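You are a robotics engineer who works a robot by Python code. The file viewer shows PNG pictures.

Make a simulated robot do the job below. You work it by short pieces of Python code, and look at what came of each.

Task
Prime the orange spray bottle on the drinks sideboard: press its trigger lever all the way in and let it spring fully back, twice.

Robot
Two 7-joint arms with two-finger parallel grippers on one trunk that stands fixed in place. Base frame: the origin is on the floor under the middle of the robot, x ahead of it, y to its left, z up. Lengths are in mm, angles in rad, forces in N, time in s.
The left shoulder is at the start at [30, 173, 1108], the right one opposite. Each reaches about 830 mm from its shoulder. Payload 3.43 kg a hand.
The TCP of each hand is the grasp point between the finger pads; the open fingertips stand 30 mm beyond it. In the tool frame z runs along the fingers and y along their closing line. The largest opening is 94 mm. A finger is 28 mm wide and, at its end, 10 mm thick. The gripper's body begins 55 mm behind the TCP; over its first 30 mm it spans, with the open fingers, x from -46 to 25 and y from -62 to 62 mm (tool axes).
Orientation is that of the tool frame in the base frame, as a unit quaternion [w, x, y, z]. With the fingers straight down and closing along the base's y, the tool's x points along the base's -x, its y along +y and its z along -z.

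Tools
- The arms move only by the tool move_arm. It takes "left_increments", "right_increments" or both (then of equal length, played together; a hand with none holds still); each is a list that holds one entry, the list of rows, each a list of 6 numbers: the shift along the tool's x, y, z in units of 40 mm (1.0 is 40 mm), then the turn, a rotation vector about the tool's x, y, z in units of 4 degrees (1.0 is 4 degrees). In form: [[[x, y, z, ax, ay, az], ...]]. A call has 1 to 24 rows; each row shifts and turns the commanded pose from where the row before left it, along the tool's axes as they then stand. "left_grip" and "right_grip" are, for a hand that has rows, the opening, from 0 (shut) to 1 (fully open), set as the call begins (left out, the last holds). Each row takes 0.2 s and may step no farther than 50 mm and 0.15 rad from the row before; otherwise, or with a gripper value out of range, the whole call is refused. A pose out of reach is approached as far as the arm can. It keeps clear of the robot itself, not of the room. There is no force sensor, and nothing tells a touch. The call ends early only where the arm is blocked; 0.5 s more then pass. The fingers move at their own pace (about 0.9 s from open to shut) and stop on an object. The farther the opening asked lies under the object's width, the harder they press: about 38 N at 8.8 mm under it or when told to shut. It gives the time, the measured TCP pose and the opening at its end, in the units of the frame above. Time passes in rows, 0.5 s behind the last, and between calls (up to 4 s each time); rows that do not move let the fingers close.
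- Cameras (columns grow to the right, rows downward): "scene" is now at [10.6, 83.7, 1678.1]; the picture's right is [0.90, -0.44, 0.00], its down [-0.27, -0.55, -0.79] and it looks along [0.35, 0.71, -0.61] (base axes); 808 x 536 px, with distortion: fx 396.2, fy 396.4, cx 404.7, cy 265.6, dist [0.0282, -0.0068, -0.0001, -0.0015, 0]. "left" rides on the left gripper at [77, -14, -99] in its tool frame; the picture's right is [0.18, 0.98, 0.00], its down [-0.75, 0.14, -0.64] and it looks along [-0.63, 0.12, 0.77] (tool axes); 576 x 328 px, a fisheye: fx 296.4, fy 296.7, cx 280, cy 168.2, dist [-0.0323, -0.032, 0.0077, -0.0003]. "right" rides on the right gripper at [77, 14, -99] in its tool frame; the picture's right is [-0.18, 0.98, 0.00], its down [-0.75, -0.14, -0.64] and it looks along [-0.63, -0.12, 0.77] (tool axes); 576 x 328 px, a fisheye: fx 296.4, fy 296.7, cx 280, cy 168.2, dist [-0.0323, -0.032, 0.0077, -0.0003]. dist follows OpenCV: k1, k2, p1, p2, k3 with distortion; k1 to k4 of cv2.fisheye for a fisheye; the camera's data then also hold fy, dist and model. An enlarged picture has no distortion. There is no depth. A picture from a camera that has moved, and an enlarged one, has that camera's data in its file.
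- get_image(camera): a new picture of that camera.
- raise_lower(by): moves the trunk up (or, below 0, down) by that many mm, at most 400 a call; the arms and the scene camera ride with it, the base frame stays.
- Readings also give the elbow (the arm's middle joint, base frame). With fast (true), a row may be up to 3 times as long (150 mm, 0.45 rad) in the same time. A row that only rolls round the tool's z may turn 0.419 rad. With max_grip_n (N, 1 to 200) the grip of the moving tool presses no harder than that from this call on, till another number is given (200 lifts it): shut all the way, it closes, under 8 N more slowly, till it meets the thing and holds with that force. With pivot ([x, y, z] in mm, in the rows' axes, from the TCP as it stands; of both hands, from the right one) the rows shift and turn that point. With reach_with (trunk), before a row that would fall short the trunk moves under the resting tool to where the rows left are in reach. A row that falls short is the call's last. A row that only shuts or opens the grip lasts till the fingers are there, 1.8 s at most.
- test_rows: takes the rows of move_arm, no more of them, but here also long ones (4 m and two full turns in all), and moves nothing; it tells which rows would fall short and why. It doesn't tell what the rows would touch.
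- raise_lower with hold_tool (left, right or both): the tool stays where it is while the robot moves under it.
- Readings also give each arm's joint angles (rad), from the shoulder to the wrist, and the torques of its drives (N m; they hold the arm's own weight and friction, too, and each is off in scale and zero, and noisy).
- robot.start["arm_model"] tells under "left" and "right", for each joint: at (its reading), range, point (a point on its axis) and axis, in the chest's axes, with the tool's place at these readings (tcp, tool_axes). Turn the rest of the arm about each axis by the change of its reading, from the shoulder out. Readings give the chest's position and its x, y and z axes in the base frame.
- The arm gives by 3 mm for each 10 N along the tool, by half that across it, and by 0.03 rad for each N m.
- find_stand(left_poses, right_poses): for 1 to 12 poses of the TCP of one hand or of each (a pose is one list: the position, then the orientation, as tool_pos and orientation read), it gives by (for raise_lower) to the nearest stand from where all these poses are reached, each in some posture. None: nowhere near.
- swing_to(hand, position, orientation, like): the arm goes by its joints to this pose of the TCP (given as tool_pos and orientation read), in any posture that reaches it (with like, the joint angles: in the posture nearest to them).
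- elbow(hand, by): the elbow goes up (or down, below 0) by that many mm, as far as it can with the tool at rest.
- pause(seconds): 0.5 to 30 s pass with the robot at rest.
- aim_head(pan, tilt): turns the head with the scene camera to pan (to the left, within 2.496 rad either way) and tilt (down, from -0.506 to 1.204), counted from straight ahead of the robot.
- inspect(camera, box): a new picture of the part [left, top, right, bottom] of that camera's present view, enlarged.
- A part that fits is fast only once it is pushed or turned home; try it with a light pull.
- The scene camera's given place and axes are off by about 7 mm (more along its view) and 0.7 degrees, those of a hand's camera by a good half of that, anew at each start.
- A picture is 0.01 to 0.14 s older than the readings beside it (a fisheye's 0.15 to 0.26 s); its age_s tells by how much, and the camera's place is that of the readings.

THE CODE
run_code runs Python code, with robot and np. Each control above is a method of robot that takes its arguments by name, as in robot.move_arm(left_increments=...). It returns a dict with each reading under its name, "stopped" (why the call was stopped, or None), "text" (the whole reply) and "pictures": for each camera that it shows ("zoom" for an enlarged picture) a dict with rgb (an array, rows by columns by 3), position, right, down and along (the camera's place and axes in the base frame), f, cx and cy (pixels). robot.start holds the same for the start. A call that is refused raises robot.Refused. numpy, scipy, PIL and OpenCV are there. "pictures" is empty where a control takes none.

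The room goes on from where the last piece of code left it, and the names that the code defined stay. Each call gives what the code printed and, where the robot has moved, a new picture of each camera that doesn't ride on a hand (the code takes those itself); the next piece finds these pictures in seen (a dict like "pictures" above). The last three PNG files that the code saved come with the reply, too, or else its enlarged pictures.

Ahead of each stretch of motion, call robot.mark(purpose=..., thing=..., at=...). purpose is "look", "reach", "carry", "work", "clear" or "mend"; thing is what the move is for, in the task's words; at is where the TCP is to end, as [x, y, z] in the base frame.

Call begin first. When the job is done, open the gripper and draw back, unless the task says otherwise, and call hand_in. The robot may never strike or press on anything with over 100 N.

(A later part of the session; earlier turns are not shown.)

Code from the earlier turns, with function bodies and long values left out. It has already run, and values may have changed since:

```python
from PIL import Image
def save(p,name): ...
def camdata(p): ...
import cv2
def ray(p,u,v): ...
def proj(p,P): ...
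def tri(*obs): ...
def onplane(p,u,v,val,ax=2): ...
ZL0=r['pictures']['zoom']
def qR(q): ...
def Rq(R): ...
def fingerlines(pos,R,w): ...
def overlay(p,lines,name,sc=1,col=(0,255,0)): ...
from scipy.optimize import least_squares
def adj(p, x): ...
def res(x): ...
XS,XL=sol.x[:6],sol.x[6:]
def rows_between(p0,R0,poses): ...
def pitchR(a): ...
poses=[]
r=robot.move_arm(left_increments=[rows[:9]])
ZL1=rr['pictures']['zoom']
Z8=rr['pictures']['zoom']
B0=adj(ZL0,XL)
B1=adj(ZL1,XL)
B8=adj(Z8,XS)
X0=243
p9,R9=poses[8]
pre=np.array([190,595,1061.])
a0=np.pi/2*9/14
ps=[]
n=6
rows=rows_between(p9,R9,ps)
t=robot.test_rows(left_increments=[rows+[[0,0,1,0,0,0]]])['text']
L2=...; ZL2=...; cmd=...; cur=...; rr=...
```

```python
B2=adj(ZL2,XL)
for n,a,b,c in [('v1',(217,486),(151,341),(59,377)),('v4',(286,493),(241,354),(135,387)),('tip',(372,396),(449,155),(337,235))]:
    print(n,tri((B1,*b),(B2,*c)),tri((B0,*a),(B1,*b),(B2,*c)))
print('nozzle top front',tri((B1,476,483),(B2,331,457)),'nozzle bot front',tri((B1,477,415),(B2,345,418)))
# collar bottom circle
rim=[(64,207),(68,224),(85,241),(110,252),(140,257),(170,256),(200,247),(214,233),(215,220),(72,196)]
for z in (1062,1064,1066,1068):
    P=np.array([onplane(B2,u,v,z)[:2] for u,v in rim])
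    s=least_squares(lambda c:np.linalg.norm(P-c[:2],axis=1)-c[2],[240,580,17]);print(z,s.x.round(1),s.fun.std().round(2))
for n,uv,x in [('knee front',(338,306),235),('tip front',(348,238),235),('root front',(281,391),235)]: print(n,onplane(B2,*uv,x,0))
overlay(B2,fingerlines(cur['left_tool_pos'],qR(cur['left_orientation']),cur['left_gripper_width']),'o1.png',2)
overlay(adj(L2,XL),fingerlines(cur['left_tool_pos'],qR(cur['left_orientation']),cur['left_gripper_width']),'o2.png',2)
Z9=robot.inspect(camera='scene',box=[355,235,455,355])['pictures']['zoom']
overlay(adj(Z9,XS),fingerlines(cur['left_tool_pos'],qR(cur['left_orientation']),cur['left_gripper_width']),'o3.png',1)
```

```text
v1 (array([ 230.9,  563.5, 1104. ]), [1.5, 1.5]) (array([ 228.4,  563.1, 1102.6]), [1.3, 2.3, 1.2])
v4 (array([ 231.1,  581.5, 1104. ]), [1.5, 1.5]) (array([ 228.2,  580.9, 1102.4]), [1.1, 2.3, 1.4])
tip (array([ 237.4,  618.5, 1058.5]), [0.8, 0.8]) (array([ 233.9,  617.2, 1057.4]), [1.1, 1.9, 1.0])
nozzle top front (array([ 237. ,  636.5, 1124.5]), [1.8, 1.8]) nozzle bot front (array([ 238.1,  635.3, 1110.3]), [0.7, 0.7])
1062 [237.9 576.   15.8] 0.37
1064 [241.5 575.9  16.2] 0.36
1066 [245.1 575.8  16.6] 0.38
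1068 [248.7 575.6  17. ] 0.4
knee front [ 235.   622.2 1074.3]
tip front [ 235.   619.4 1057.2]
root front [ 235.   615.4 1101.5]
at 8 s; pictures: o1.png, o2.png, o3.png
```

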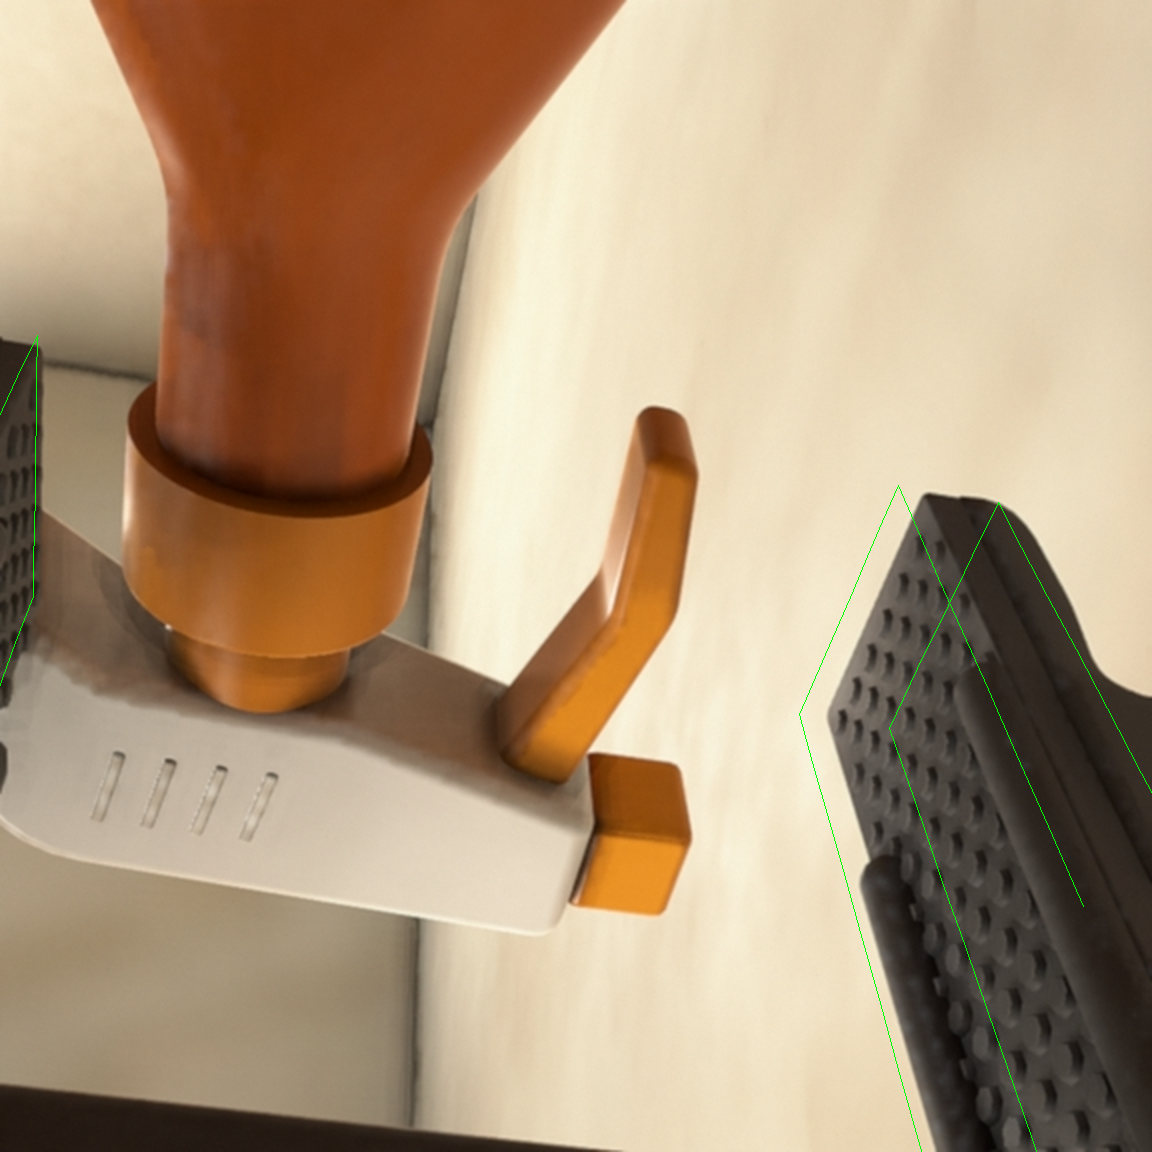

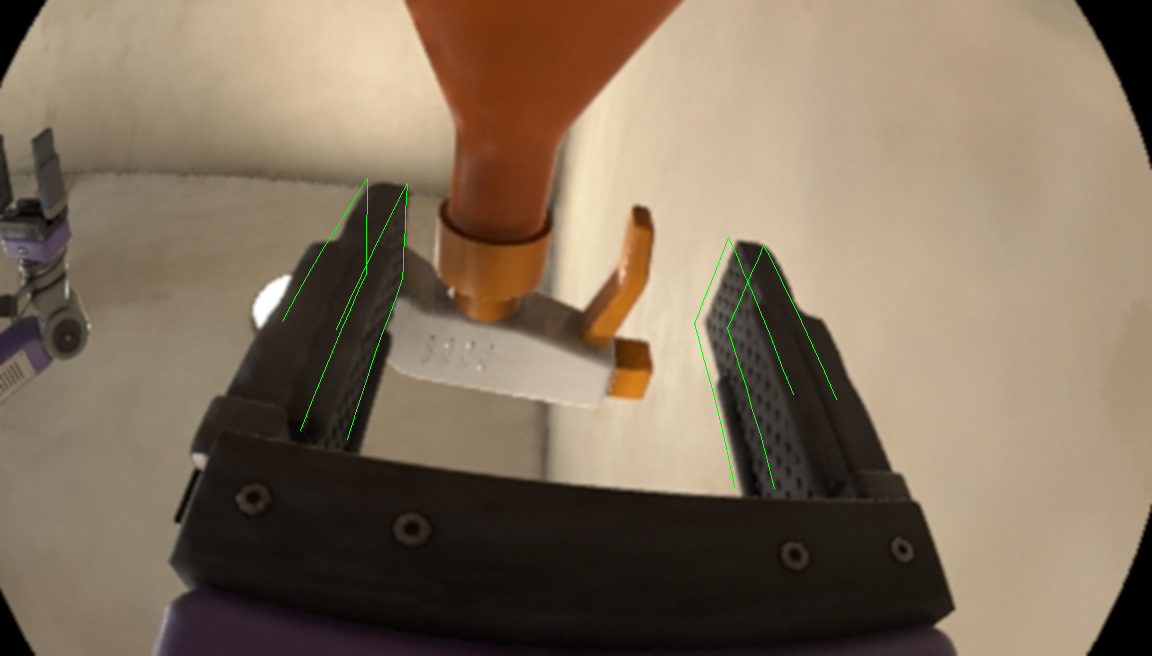

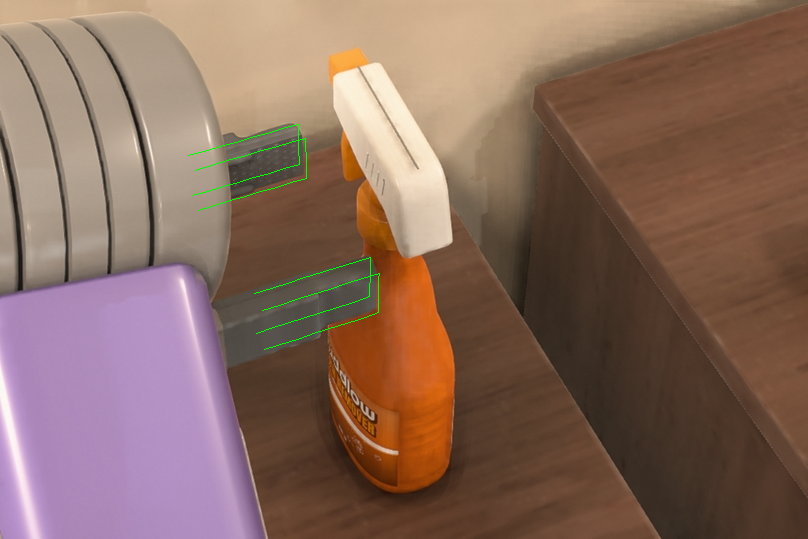

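```python
def go(points,grip=None,**kw):
    global cmd,cur
    ps=[(np.array(p,float),cmd[1]) for p in points]
    rows=rows_between(cmd[0],cmd[1],ps)
    if grip is not None: kw['left_grip']=grip
    cur=robot.move_arm(left_increments=[rows],**kw); cmd=ps[-1]
    print('t',cur['clock'],'tcp',cur['left_tool_pos'],cur['left_orientation'],'w',cur['left_gripper_width'],'stopped',cur['stopped'],cur['left_joint torques'])
    return cur
def shot(tag):
    L=robot.get_image(camera='left')['pictures']['left']
    Z=robot.inspect(camera='left',box=[185,70,405,270])['pictures']['zoom']; save(Z,f'zl_{tag}.png')
    S=robot.inspect(camera='scene',box=[355,235,455,355])['pictures']['zoom']; save(S,f'zs_{tag}.png')
    return L,Z,S
robot.mark(purpose='reach',thing='trigger lever of the orange spray bottle',at=[231,592.5,1061])
go([[201,594.5,1061],[213,594,1061],[224,593,1061],[231,592.5,1061]],grip=74/94)
P_in=shot('in'); save(P_in[0],'l_in.png')
```

```text
t 9.6 tcp [230.1, 592.1, 1060.3] [0.709, 0.002, 0.705, 0.0] w 74.3 stopped None [-0.9, -15.43, -0.18, -2.26, 0.39, 1.17, -0.18]
at 10 s; pictures: scene, zl_in.png, zs_in.png, l_in.png
```

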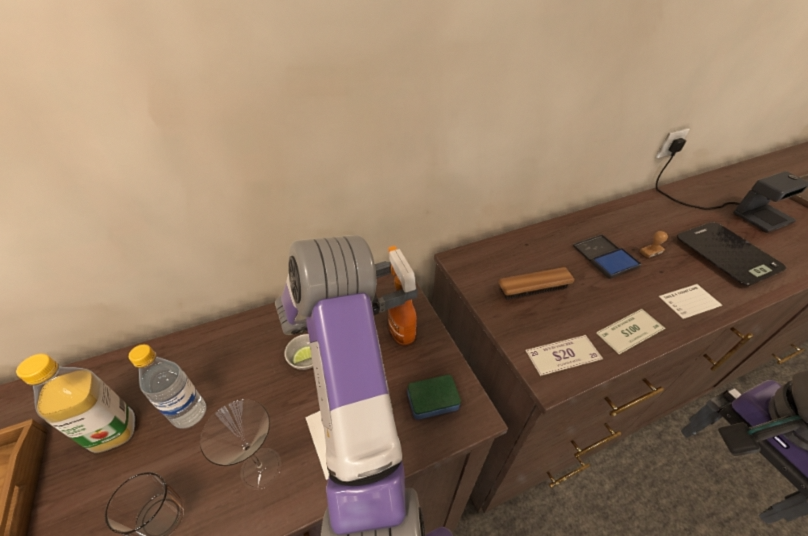

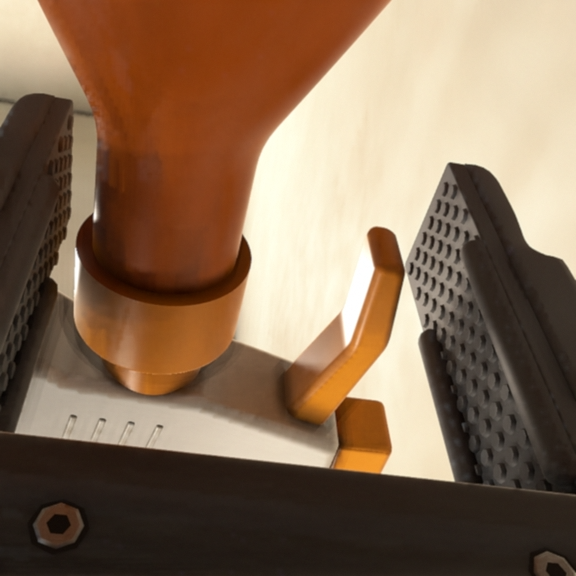

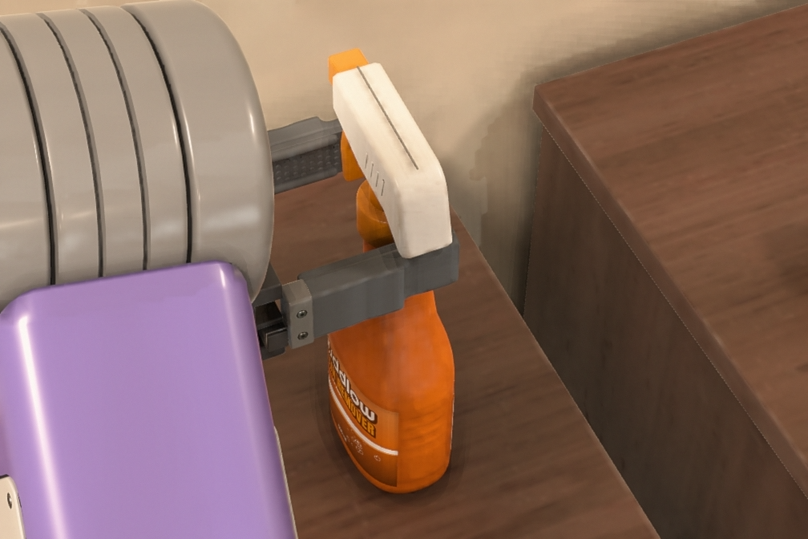

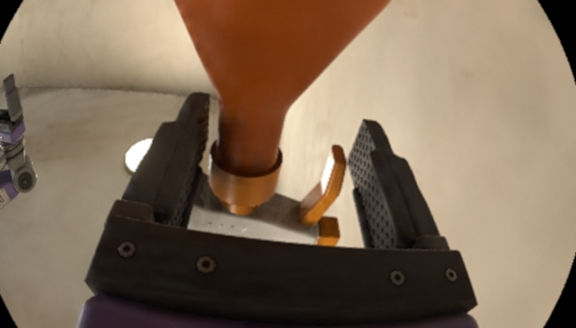

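```python
robot.mark(purpose='work',thing='trigger lever of the orange spray bottle',at=[231,582.5,1061])
go([[231,591.5,1061],[231,588,1061],[231,587.8,1061]],grip=57/94)
P_a=shot('a')
```

```text
t 10.6 tcp [229.2, 587.6, 1060.1] [0.708, 0.002, 0.706, 0.0] w 59.0 stopped None [-1.02, -14.28, 0.42, -2.39, 0.16, 1.21, -0.09]
at 11 s; pictures: scene, zl_a.png, zs_a.png
```

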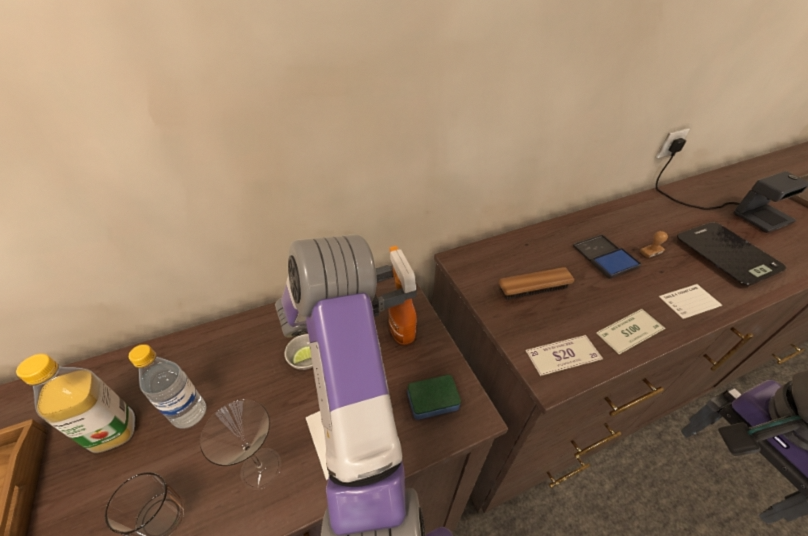

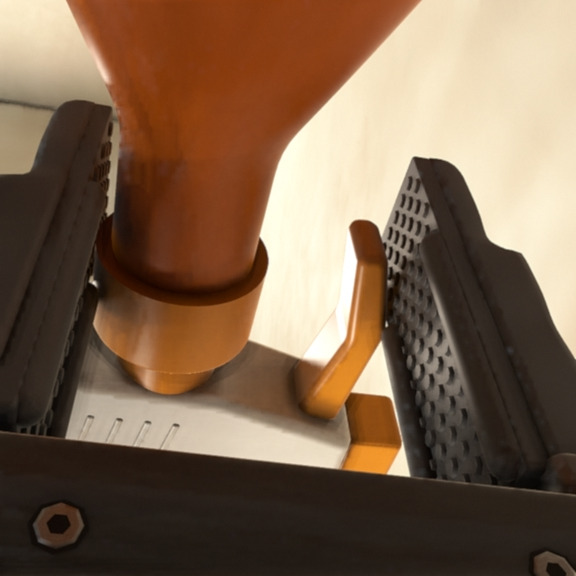

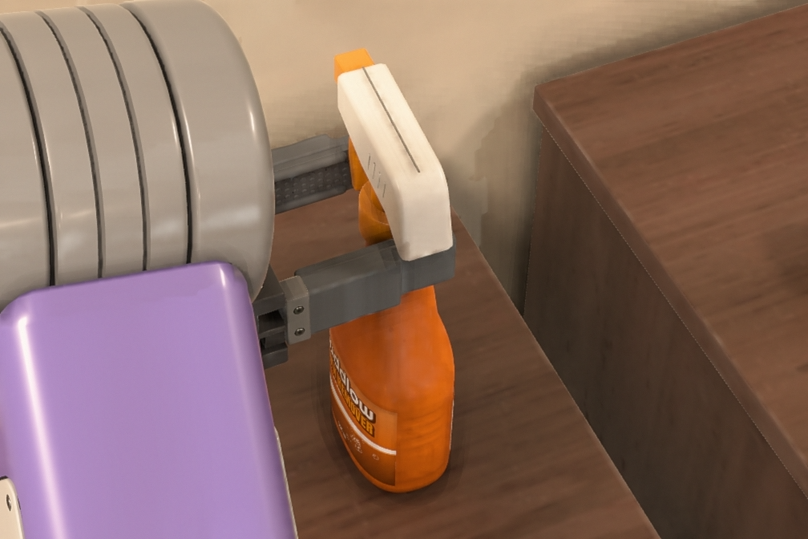

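```python
go([[231,587.3,1061],[231,583,1061],[231,582.7,1061],[231,582.7,1061]],grip=0.0)
P_b=shot('b')
```

```text
t 12.5 tcp [230.8, 584.1, 1060.3] [0.708, 0.001, 0.706, -0.001] w 51.8 stopped None [-0.67, -15.03, 0.02, -2.37, 0.2, 1.27, -0.18]
at 13 s; pictures: scene, zl_b.png, zs_b.png
```

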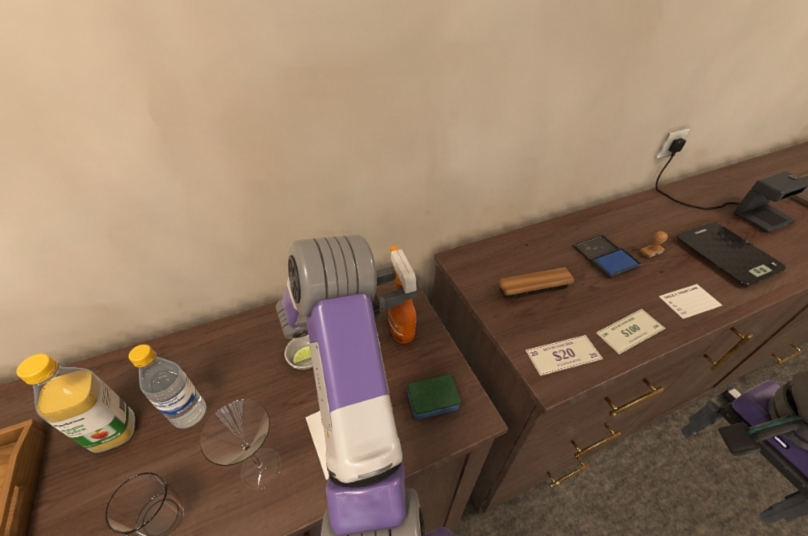

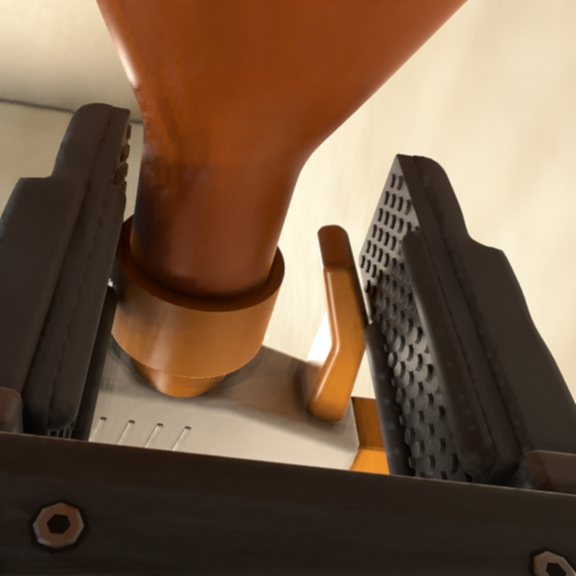

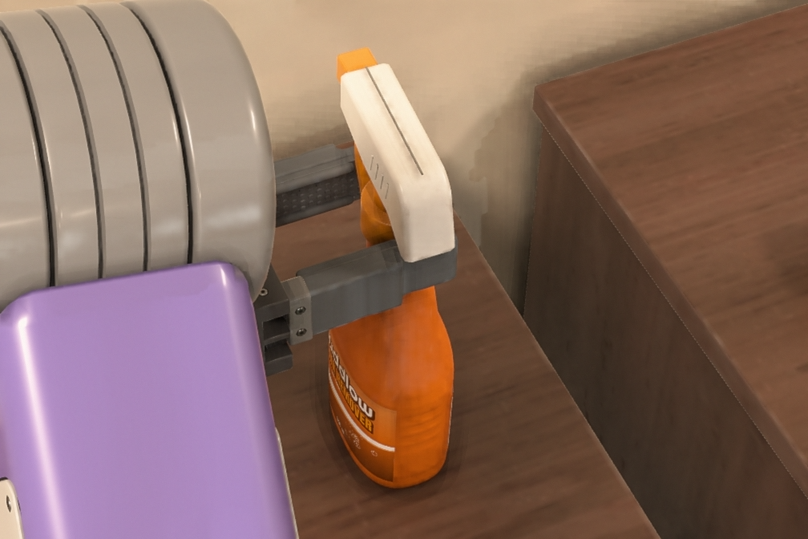

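```python
rr=robot.inspect(camera='left',box=[270,135,370,235]); ZB=rr['pictures']['zoom']; save(ZB,'zb.png'); print(rr['text'], [k for k in rr])
def rect(p,x,y0=545,y1=645,z0=1030,z1=1130,sc=7):
    p=adj(p,XL)
    ys,zs=np.meshgrid(np.arange(y0,y1,1/sc),np.arange(z1,z0,-1/sc))
    P=np.stack([np.full(ys.size,x),ys.ravel(),zs.ravel()],1)
    uv=proj(p,P).reshape(*ys.shape,2).astype(np.float32)
    return cv2.remap(p['rgb'],uv[...,0],uv[...,1],cv2.INTER_CUBIC)
ims=[rect(P[1],235,sc=6) for P in (P_in,P_a,P_b)]
Image.fromarray(np.concatenate(ims,1)).save('rect.png')
```

```text
5.47 times; it has an f, cx and cy of its own ['stopped', 'text', '5.47 times; it has an f, cx and cy of its own', 'pictures']
at 13 s; pictures: zb.png, rect.png
```

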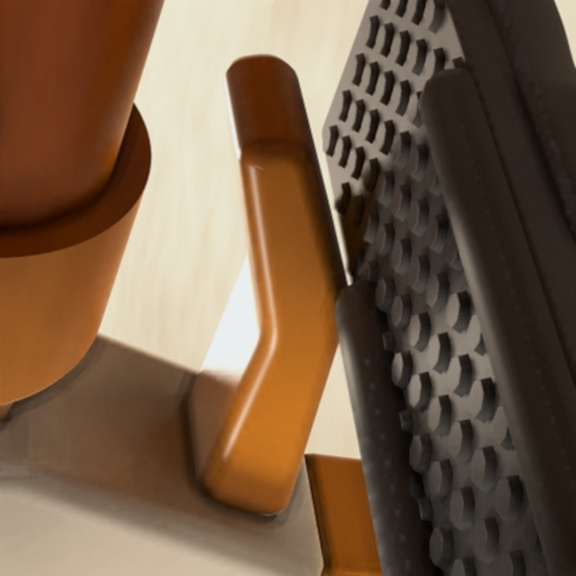

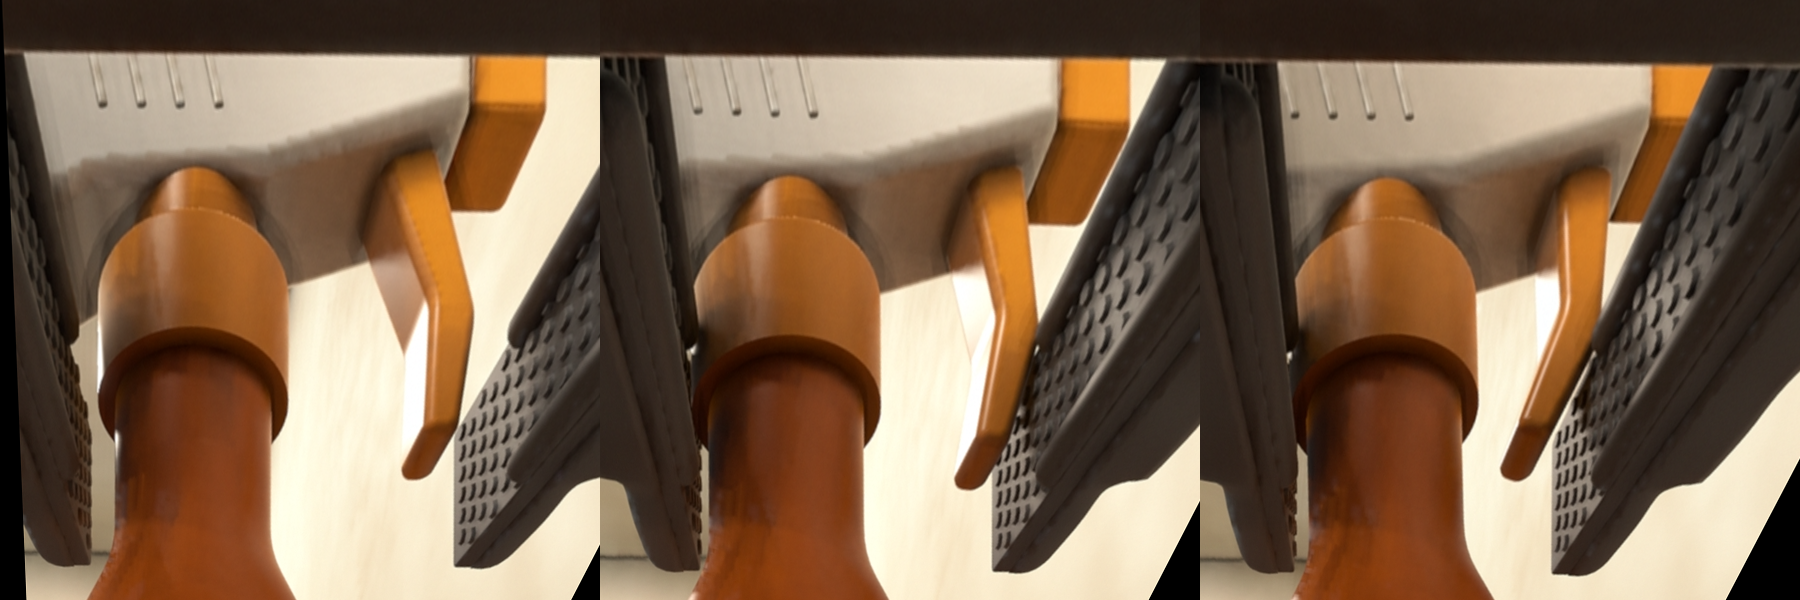

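```python
robot.mark(purpose='work',thing='trigger lever of the orange spray bottle',at=[231,592.5,1061])
go([[231,583.5,1061],[231,589,1061],[231,592.5,1061],[231,592.5,1061]],grip=74/94)
P_c=shot('c')
ims=[rect(P[1],235,sc=6) for P in (P_in,P_c)]
Image.fromarray(np.concatenate(ims,1)).save('rect.png')
```

```text
t 13.9 tcp [230.6, 592.5, 1059.4] [0.709, 0.0, 0.706, -0.001] w 74.0 stopped None [-0.55, -14.47, -0.03, -2.67, 0.45, 1.14, -0.14]
at 14 s; pictures: scene, zl_c.png, zs_c.png, rect.png
```

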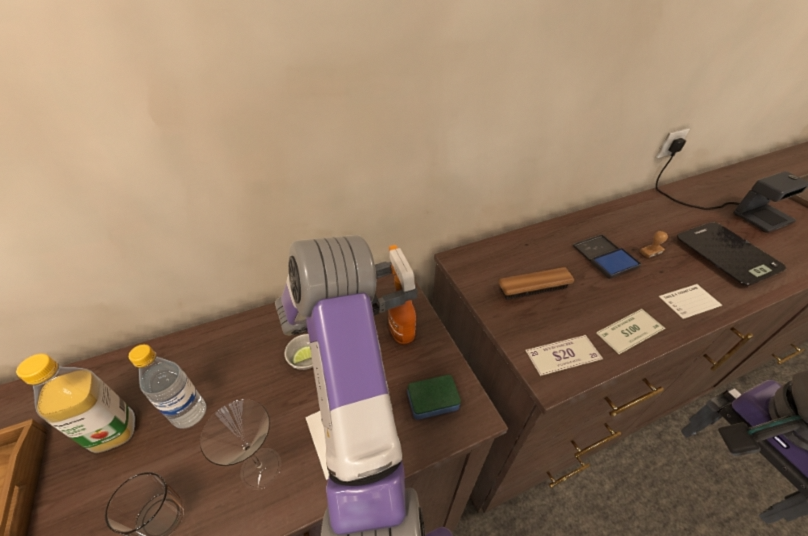

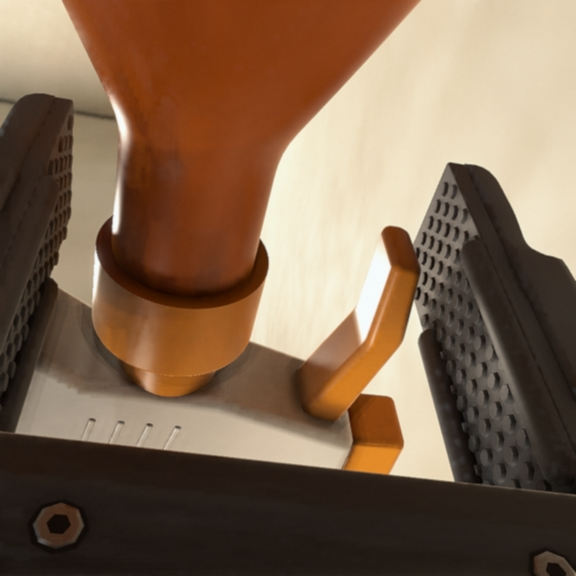

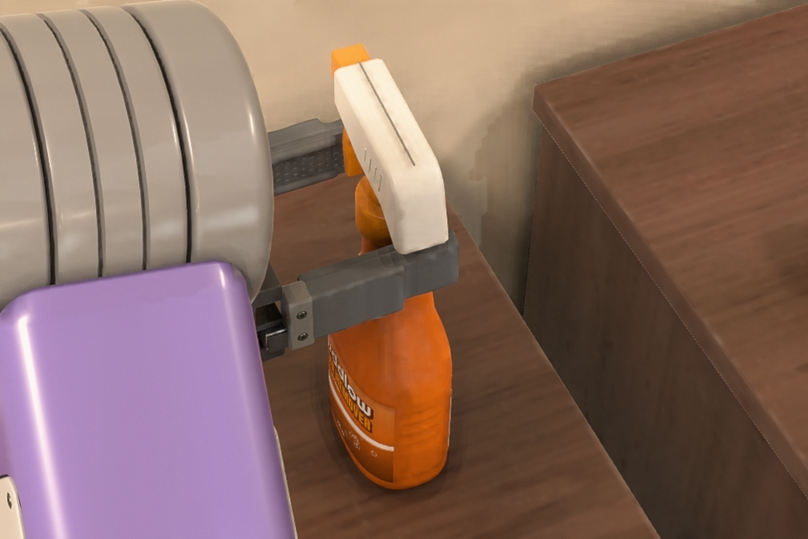

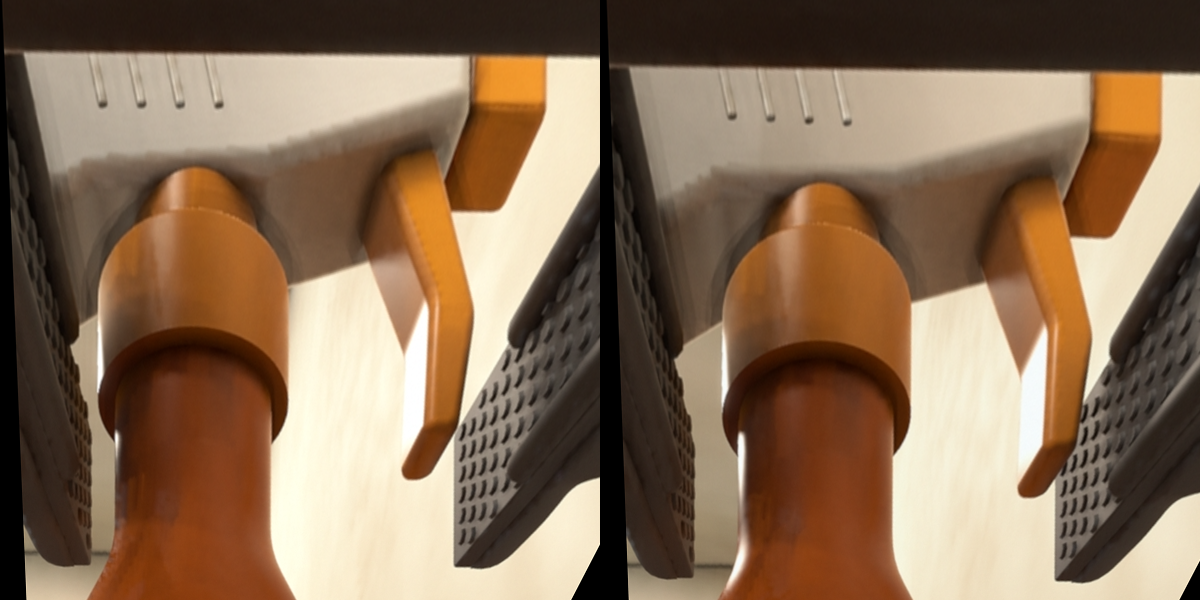

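```python
robot.mark(purpose='work',thing='trigger lever of the orange spray bottle',at=[231,587,1061])
go([[231,592.2,1061],[231,590.5,1061],[231,587,1061],[231,587,1061]],grip=0.0,max_grip_n=28)
P_d=shot('d')
ims=[rect(P[1],235,sc=6) for P in (P_b,P_d)]
Image.fromarray(np.concatenate(ims,1)).save('rect.png')
```

```text
t 17.0 tcp [229.3, 586.8, 1060.5] [0.706, 0.001, 0.708, -0.003] w 51.2 stopped None [-0.65, -16.9, 0.16, -2.99, 0.74, 2.13, -0.15]
at 17 s; pictures: scene, zl_d.png, zs_d.png, rect.png
```

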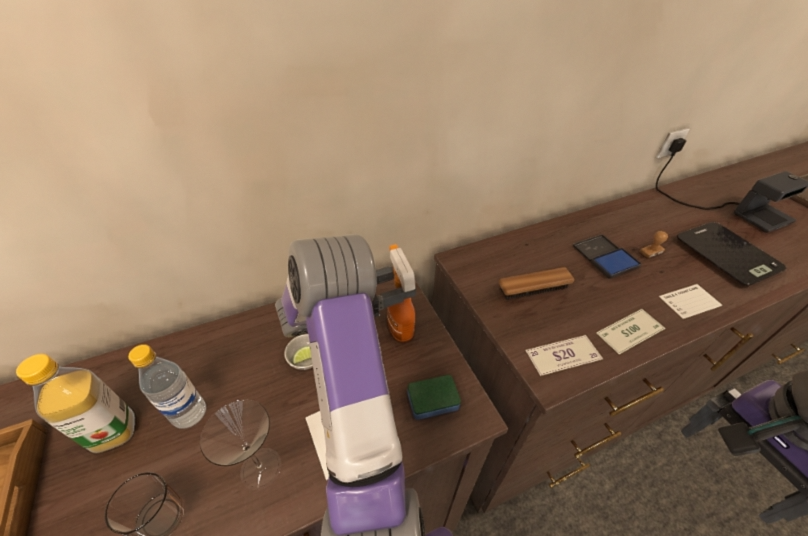

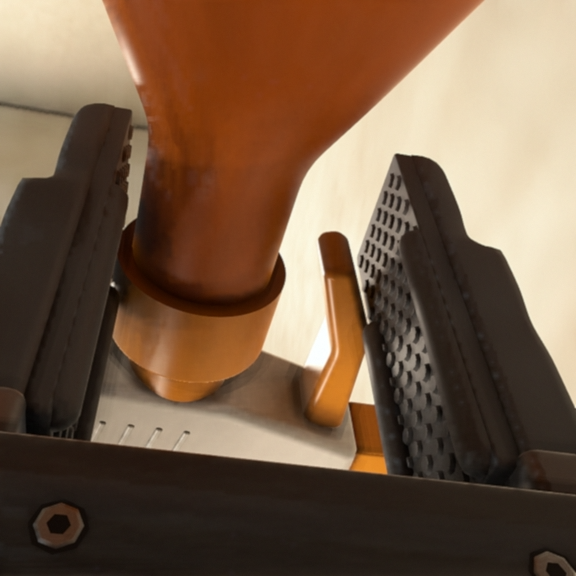

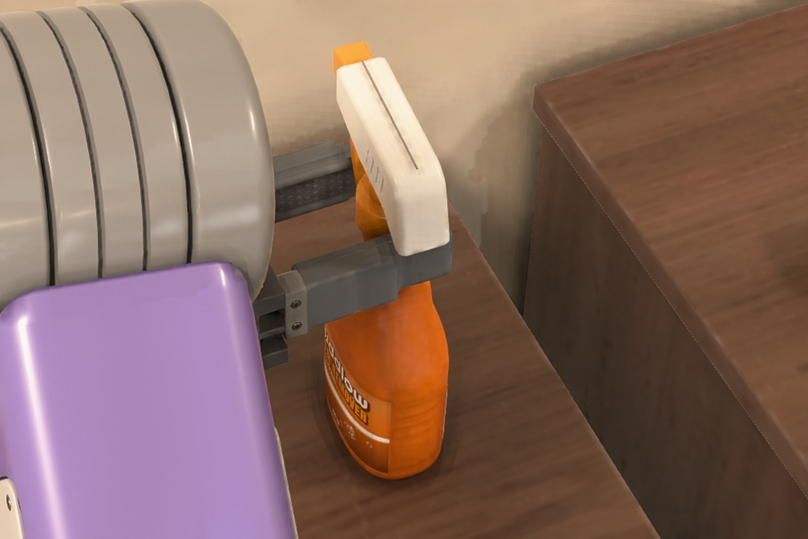

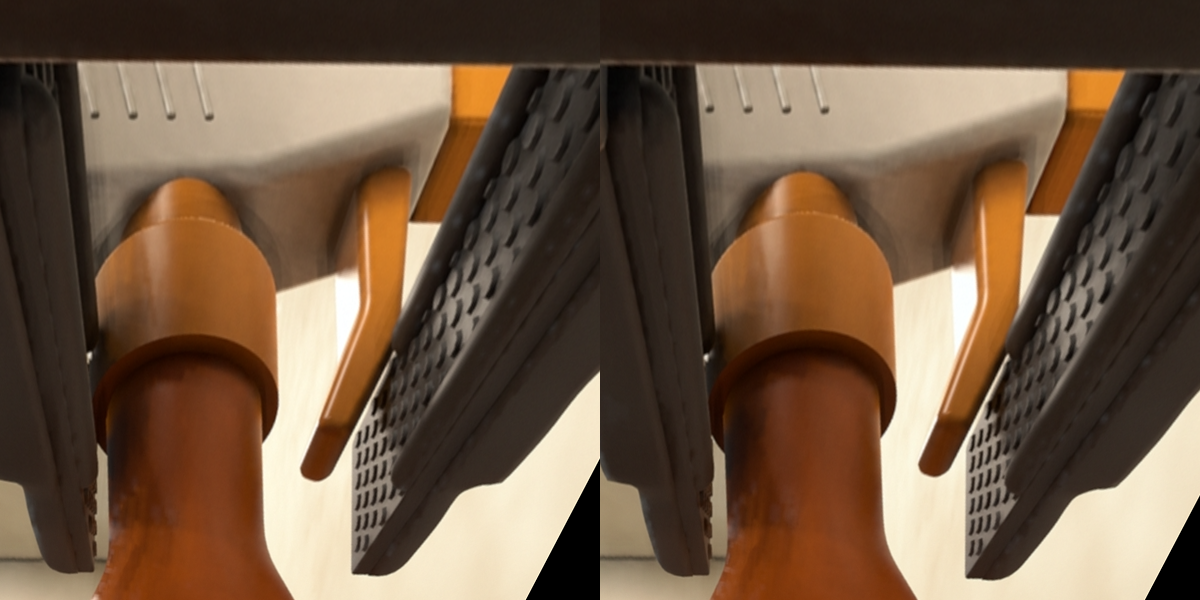

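```python
robot.mark(purpose='work',thing='trigger lever of the orange spray bottle',at=[231,597,1059.5])
go([[231,588,1059.5],[231,592,1059.5],[231,597,1059.5],[231,597,1059.5]],grip=86/94,max_grip_n=200)
P_e=shot('e')
ims=[rect(P[1],235,sc=6) for P in (P_in,P_e)]
Image.fromarray(np.concatenate(ims,1)).save('rect.png')
```

```text
t 18.7 tcp [230.7, 597.1, 1056.7] [0.706, 0.0, 0.708, -0.002] w 86.4 stopped None [-0.27, -14.56, 0.15, -2.86, 0.47, 1.3, -0.2]
at 19 s; pictures: scene, zl_e.png, zs_e.png, rect.png
```

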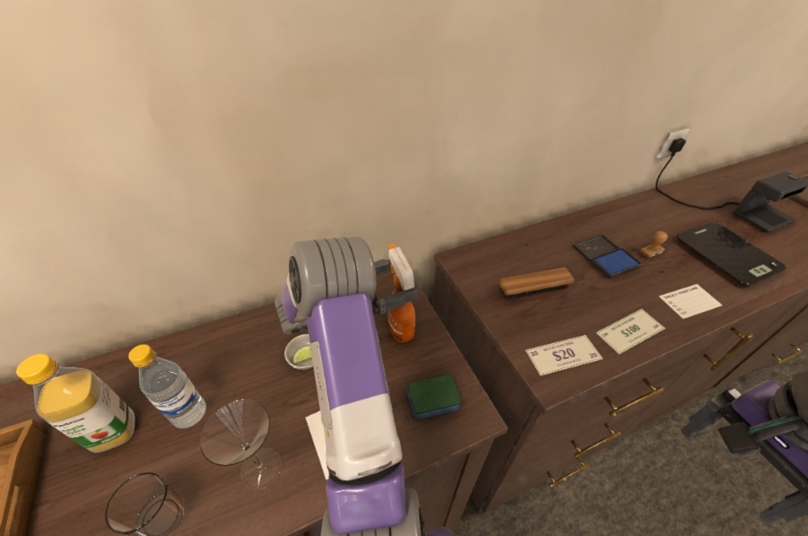

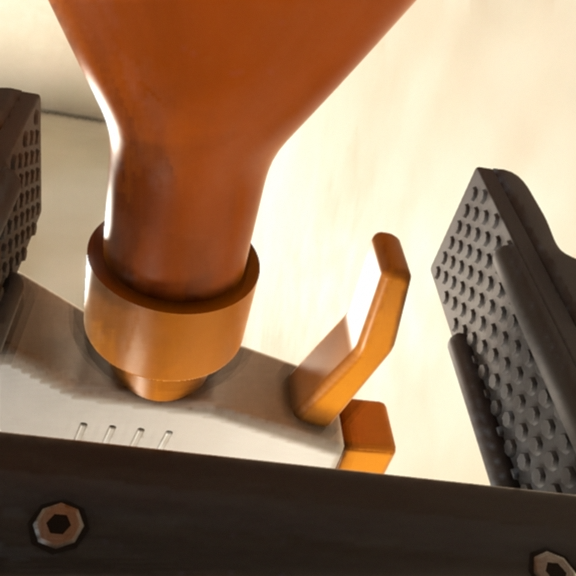

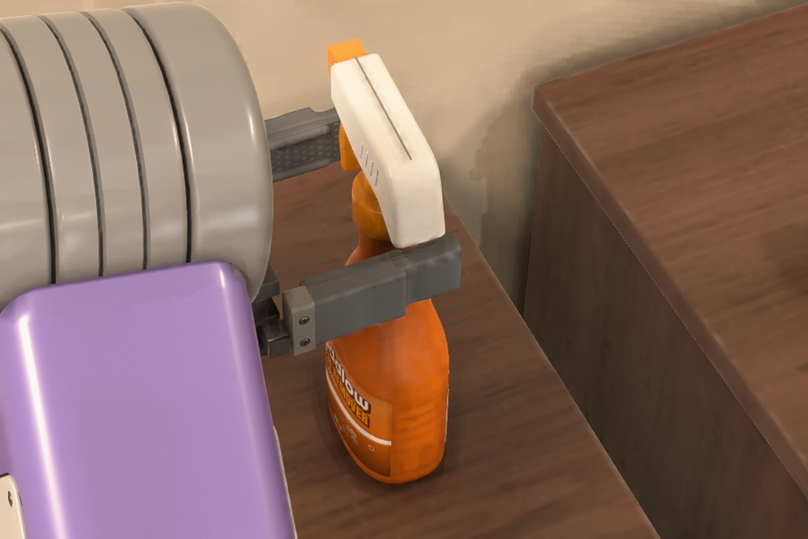

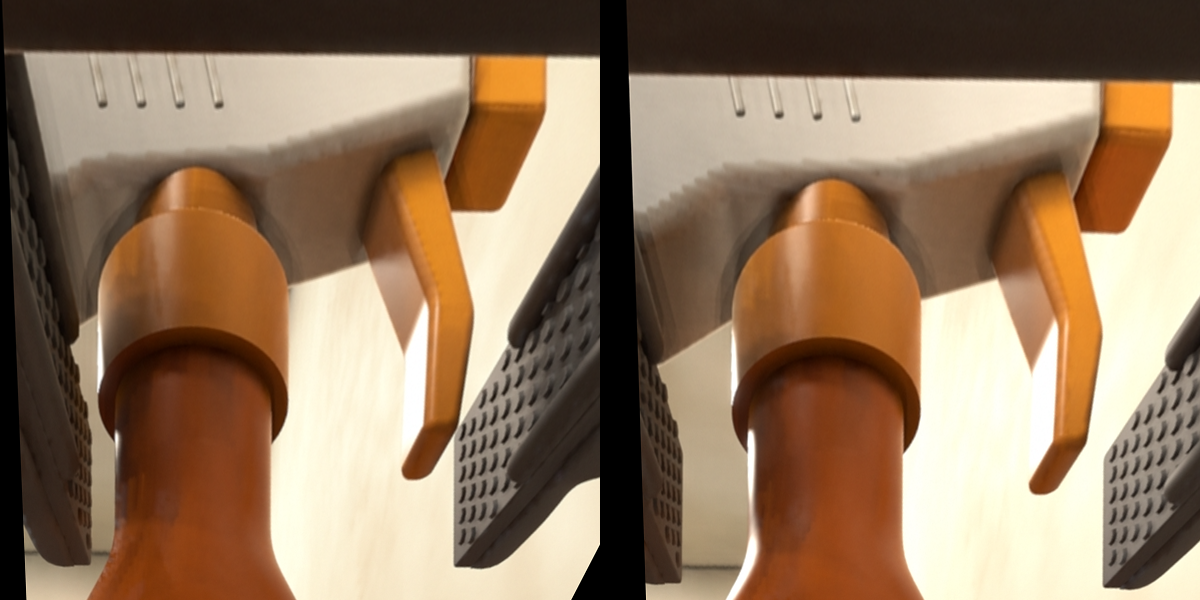

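```python
way=[([217,597,1061],90),([200,597,1063],90),([186,597,1068],90),([174,596,1082],86),([165,594,1102],81),([160,592,1120],77),([158,591,1130],75)]
ps=[(np.array(p,float),pitchR(-np.radians(a))) for p,a in way]
rows=rows_between(cmd[0],cmd[1],ps)
t=robot.test_rows(left_increments=[rows])['text'];print(t)
if 'every row' in t:
    robot.mark(purpose='clear',thing='orange spray bottle',at=way[-1][0])
    cur=robot.move_arm(left_increments=[rows],left_grip=1.0);cmd=ps[-1];print(cur['text'])
    LF=robot.get_image(camera='left')['pictures']['left'];save(LF,'lf.png')
    ZF=robot.inspect(camera='scene',box=[355,235,455,355])['pictures']['zoom'];save(ZF,'zf.png')
    BF=adj(ZF,XS)
```

```text
every row is in reach
clock: 20.6
left_tool_pos: [155.8, 590.2, 1128.3]
left_orientation: [0.609, -0.002, 0.793, 0.0]
left_gripper_width: 94.0
left_joint angles: [1.258, 0.199, -0.579, 1.855, 1.375, 1.655, -2.419]
left_joint torques: [0.49, -12.25, 0.1, -3.97, 0.74, 1.1, -0.1]
left_elbow: [40.6, 370.1, 1365.7]
right_tool_pos: [461.9, 68.4, 1166.0]
right_orientation: [0.0, 0.0, 1.0, 0.0]
right_gripper_width: 94.1
right_joint angles: [-0.66, 0.73, -0.047, 1.134, -0.253, 1.487, 0.668]
right_joint torques: [-5.1, -8.31, 0.16, -7.08, 0.1, -0.17, -0.09]
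right_elbow: [222.5, -112.3, 1359.2]
left joints allow a turn about the tool's z of: [0.524, -5.411]
trunk travel left (down, up): [-225.0, 185.0]
chest position: [0.2, 0.4, 1107.3]
chest axes: [[1.0, 0.0, 0.0], [0.0, 1.0, -0.0001], [0.0, 0.0001, 1.0]]
head pan, tilt: [1.15, 0.801]
at 21 s; pictures: scene, lf.png, zf.png
```

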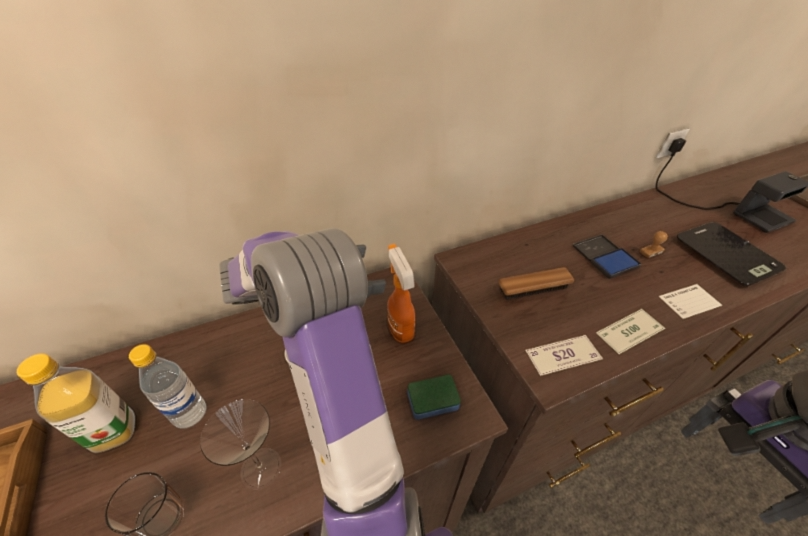

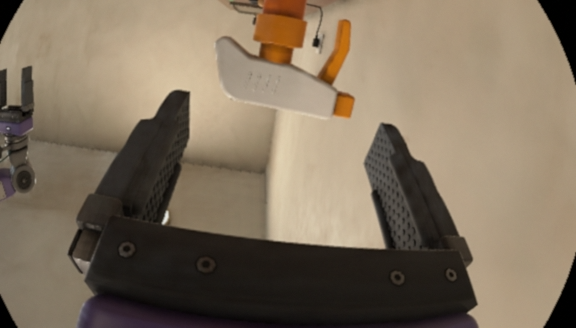

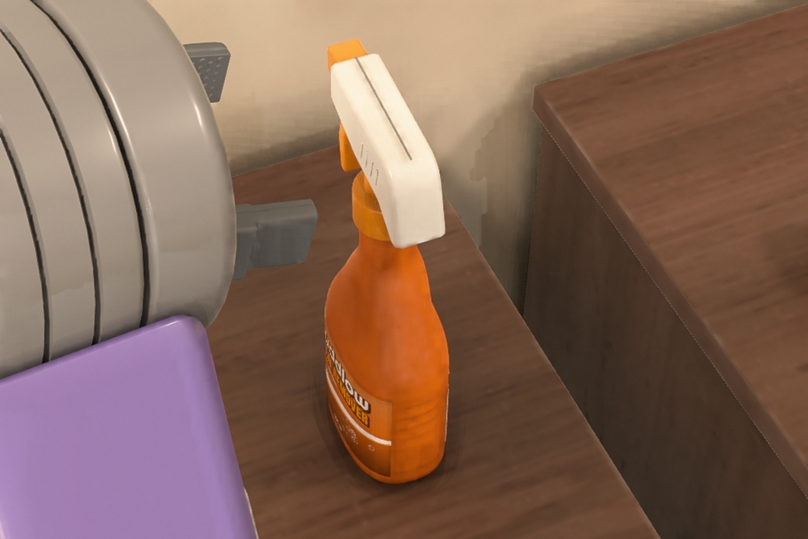

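Request:
hand_in()

```text
Handed in.
```

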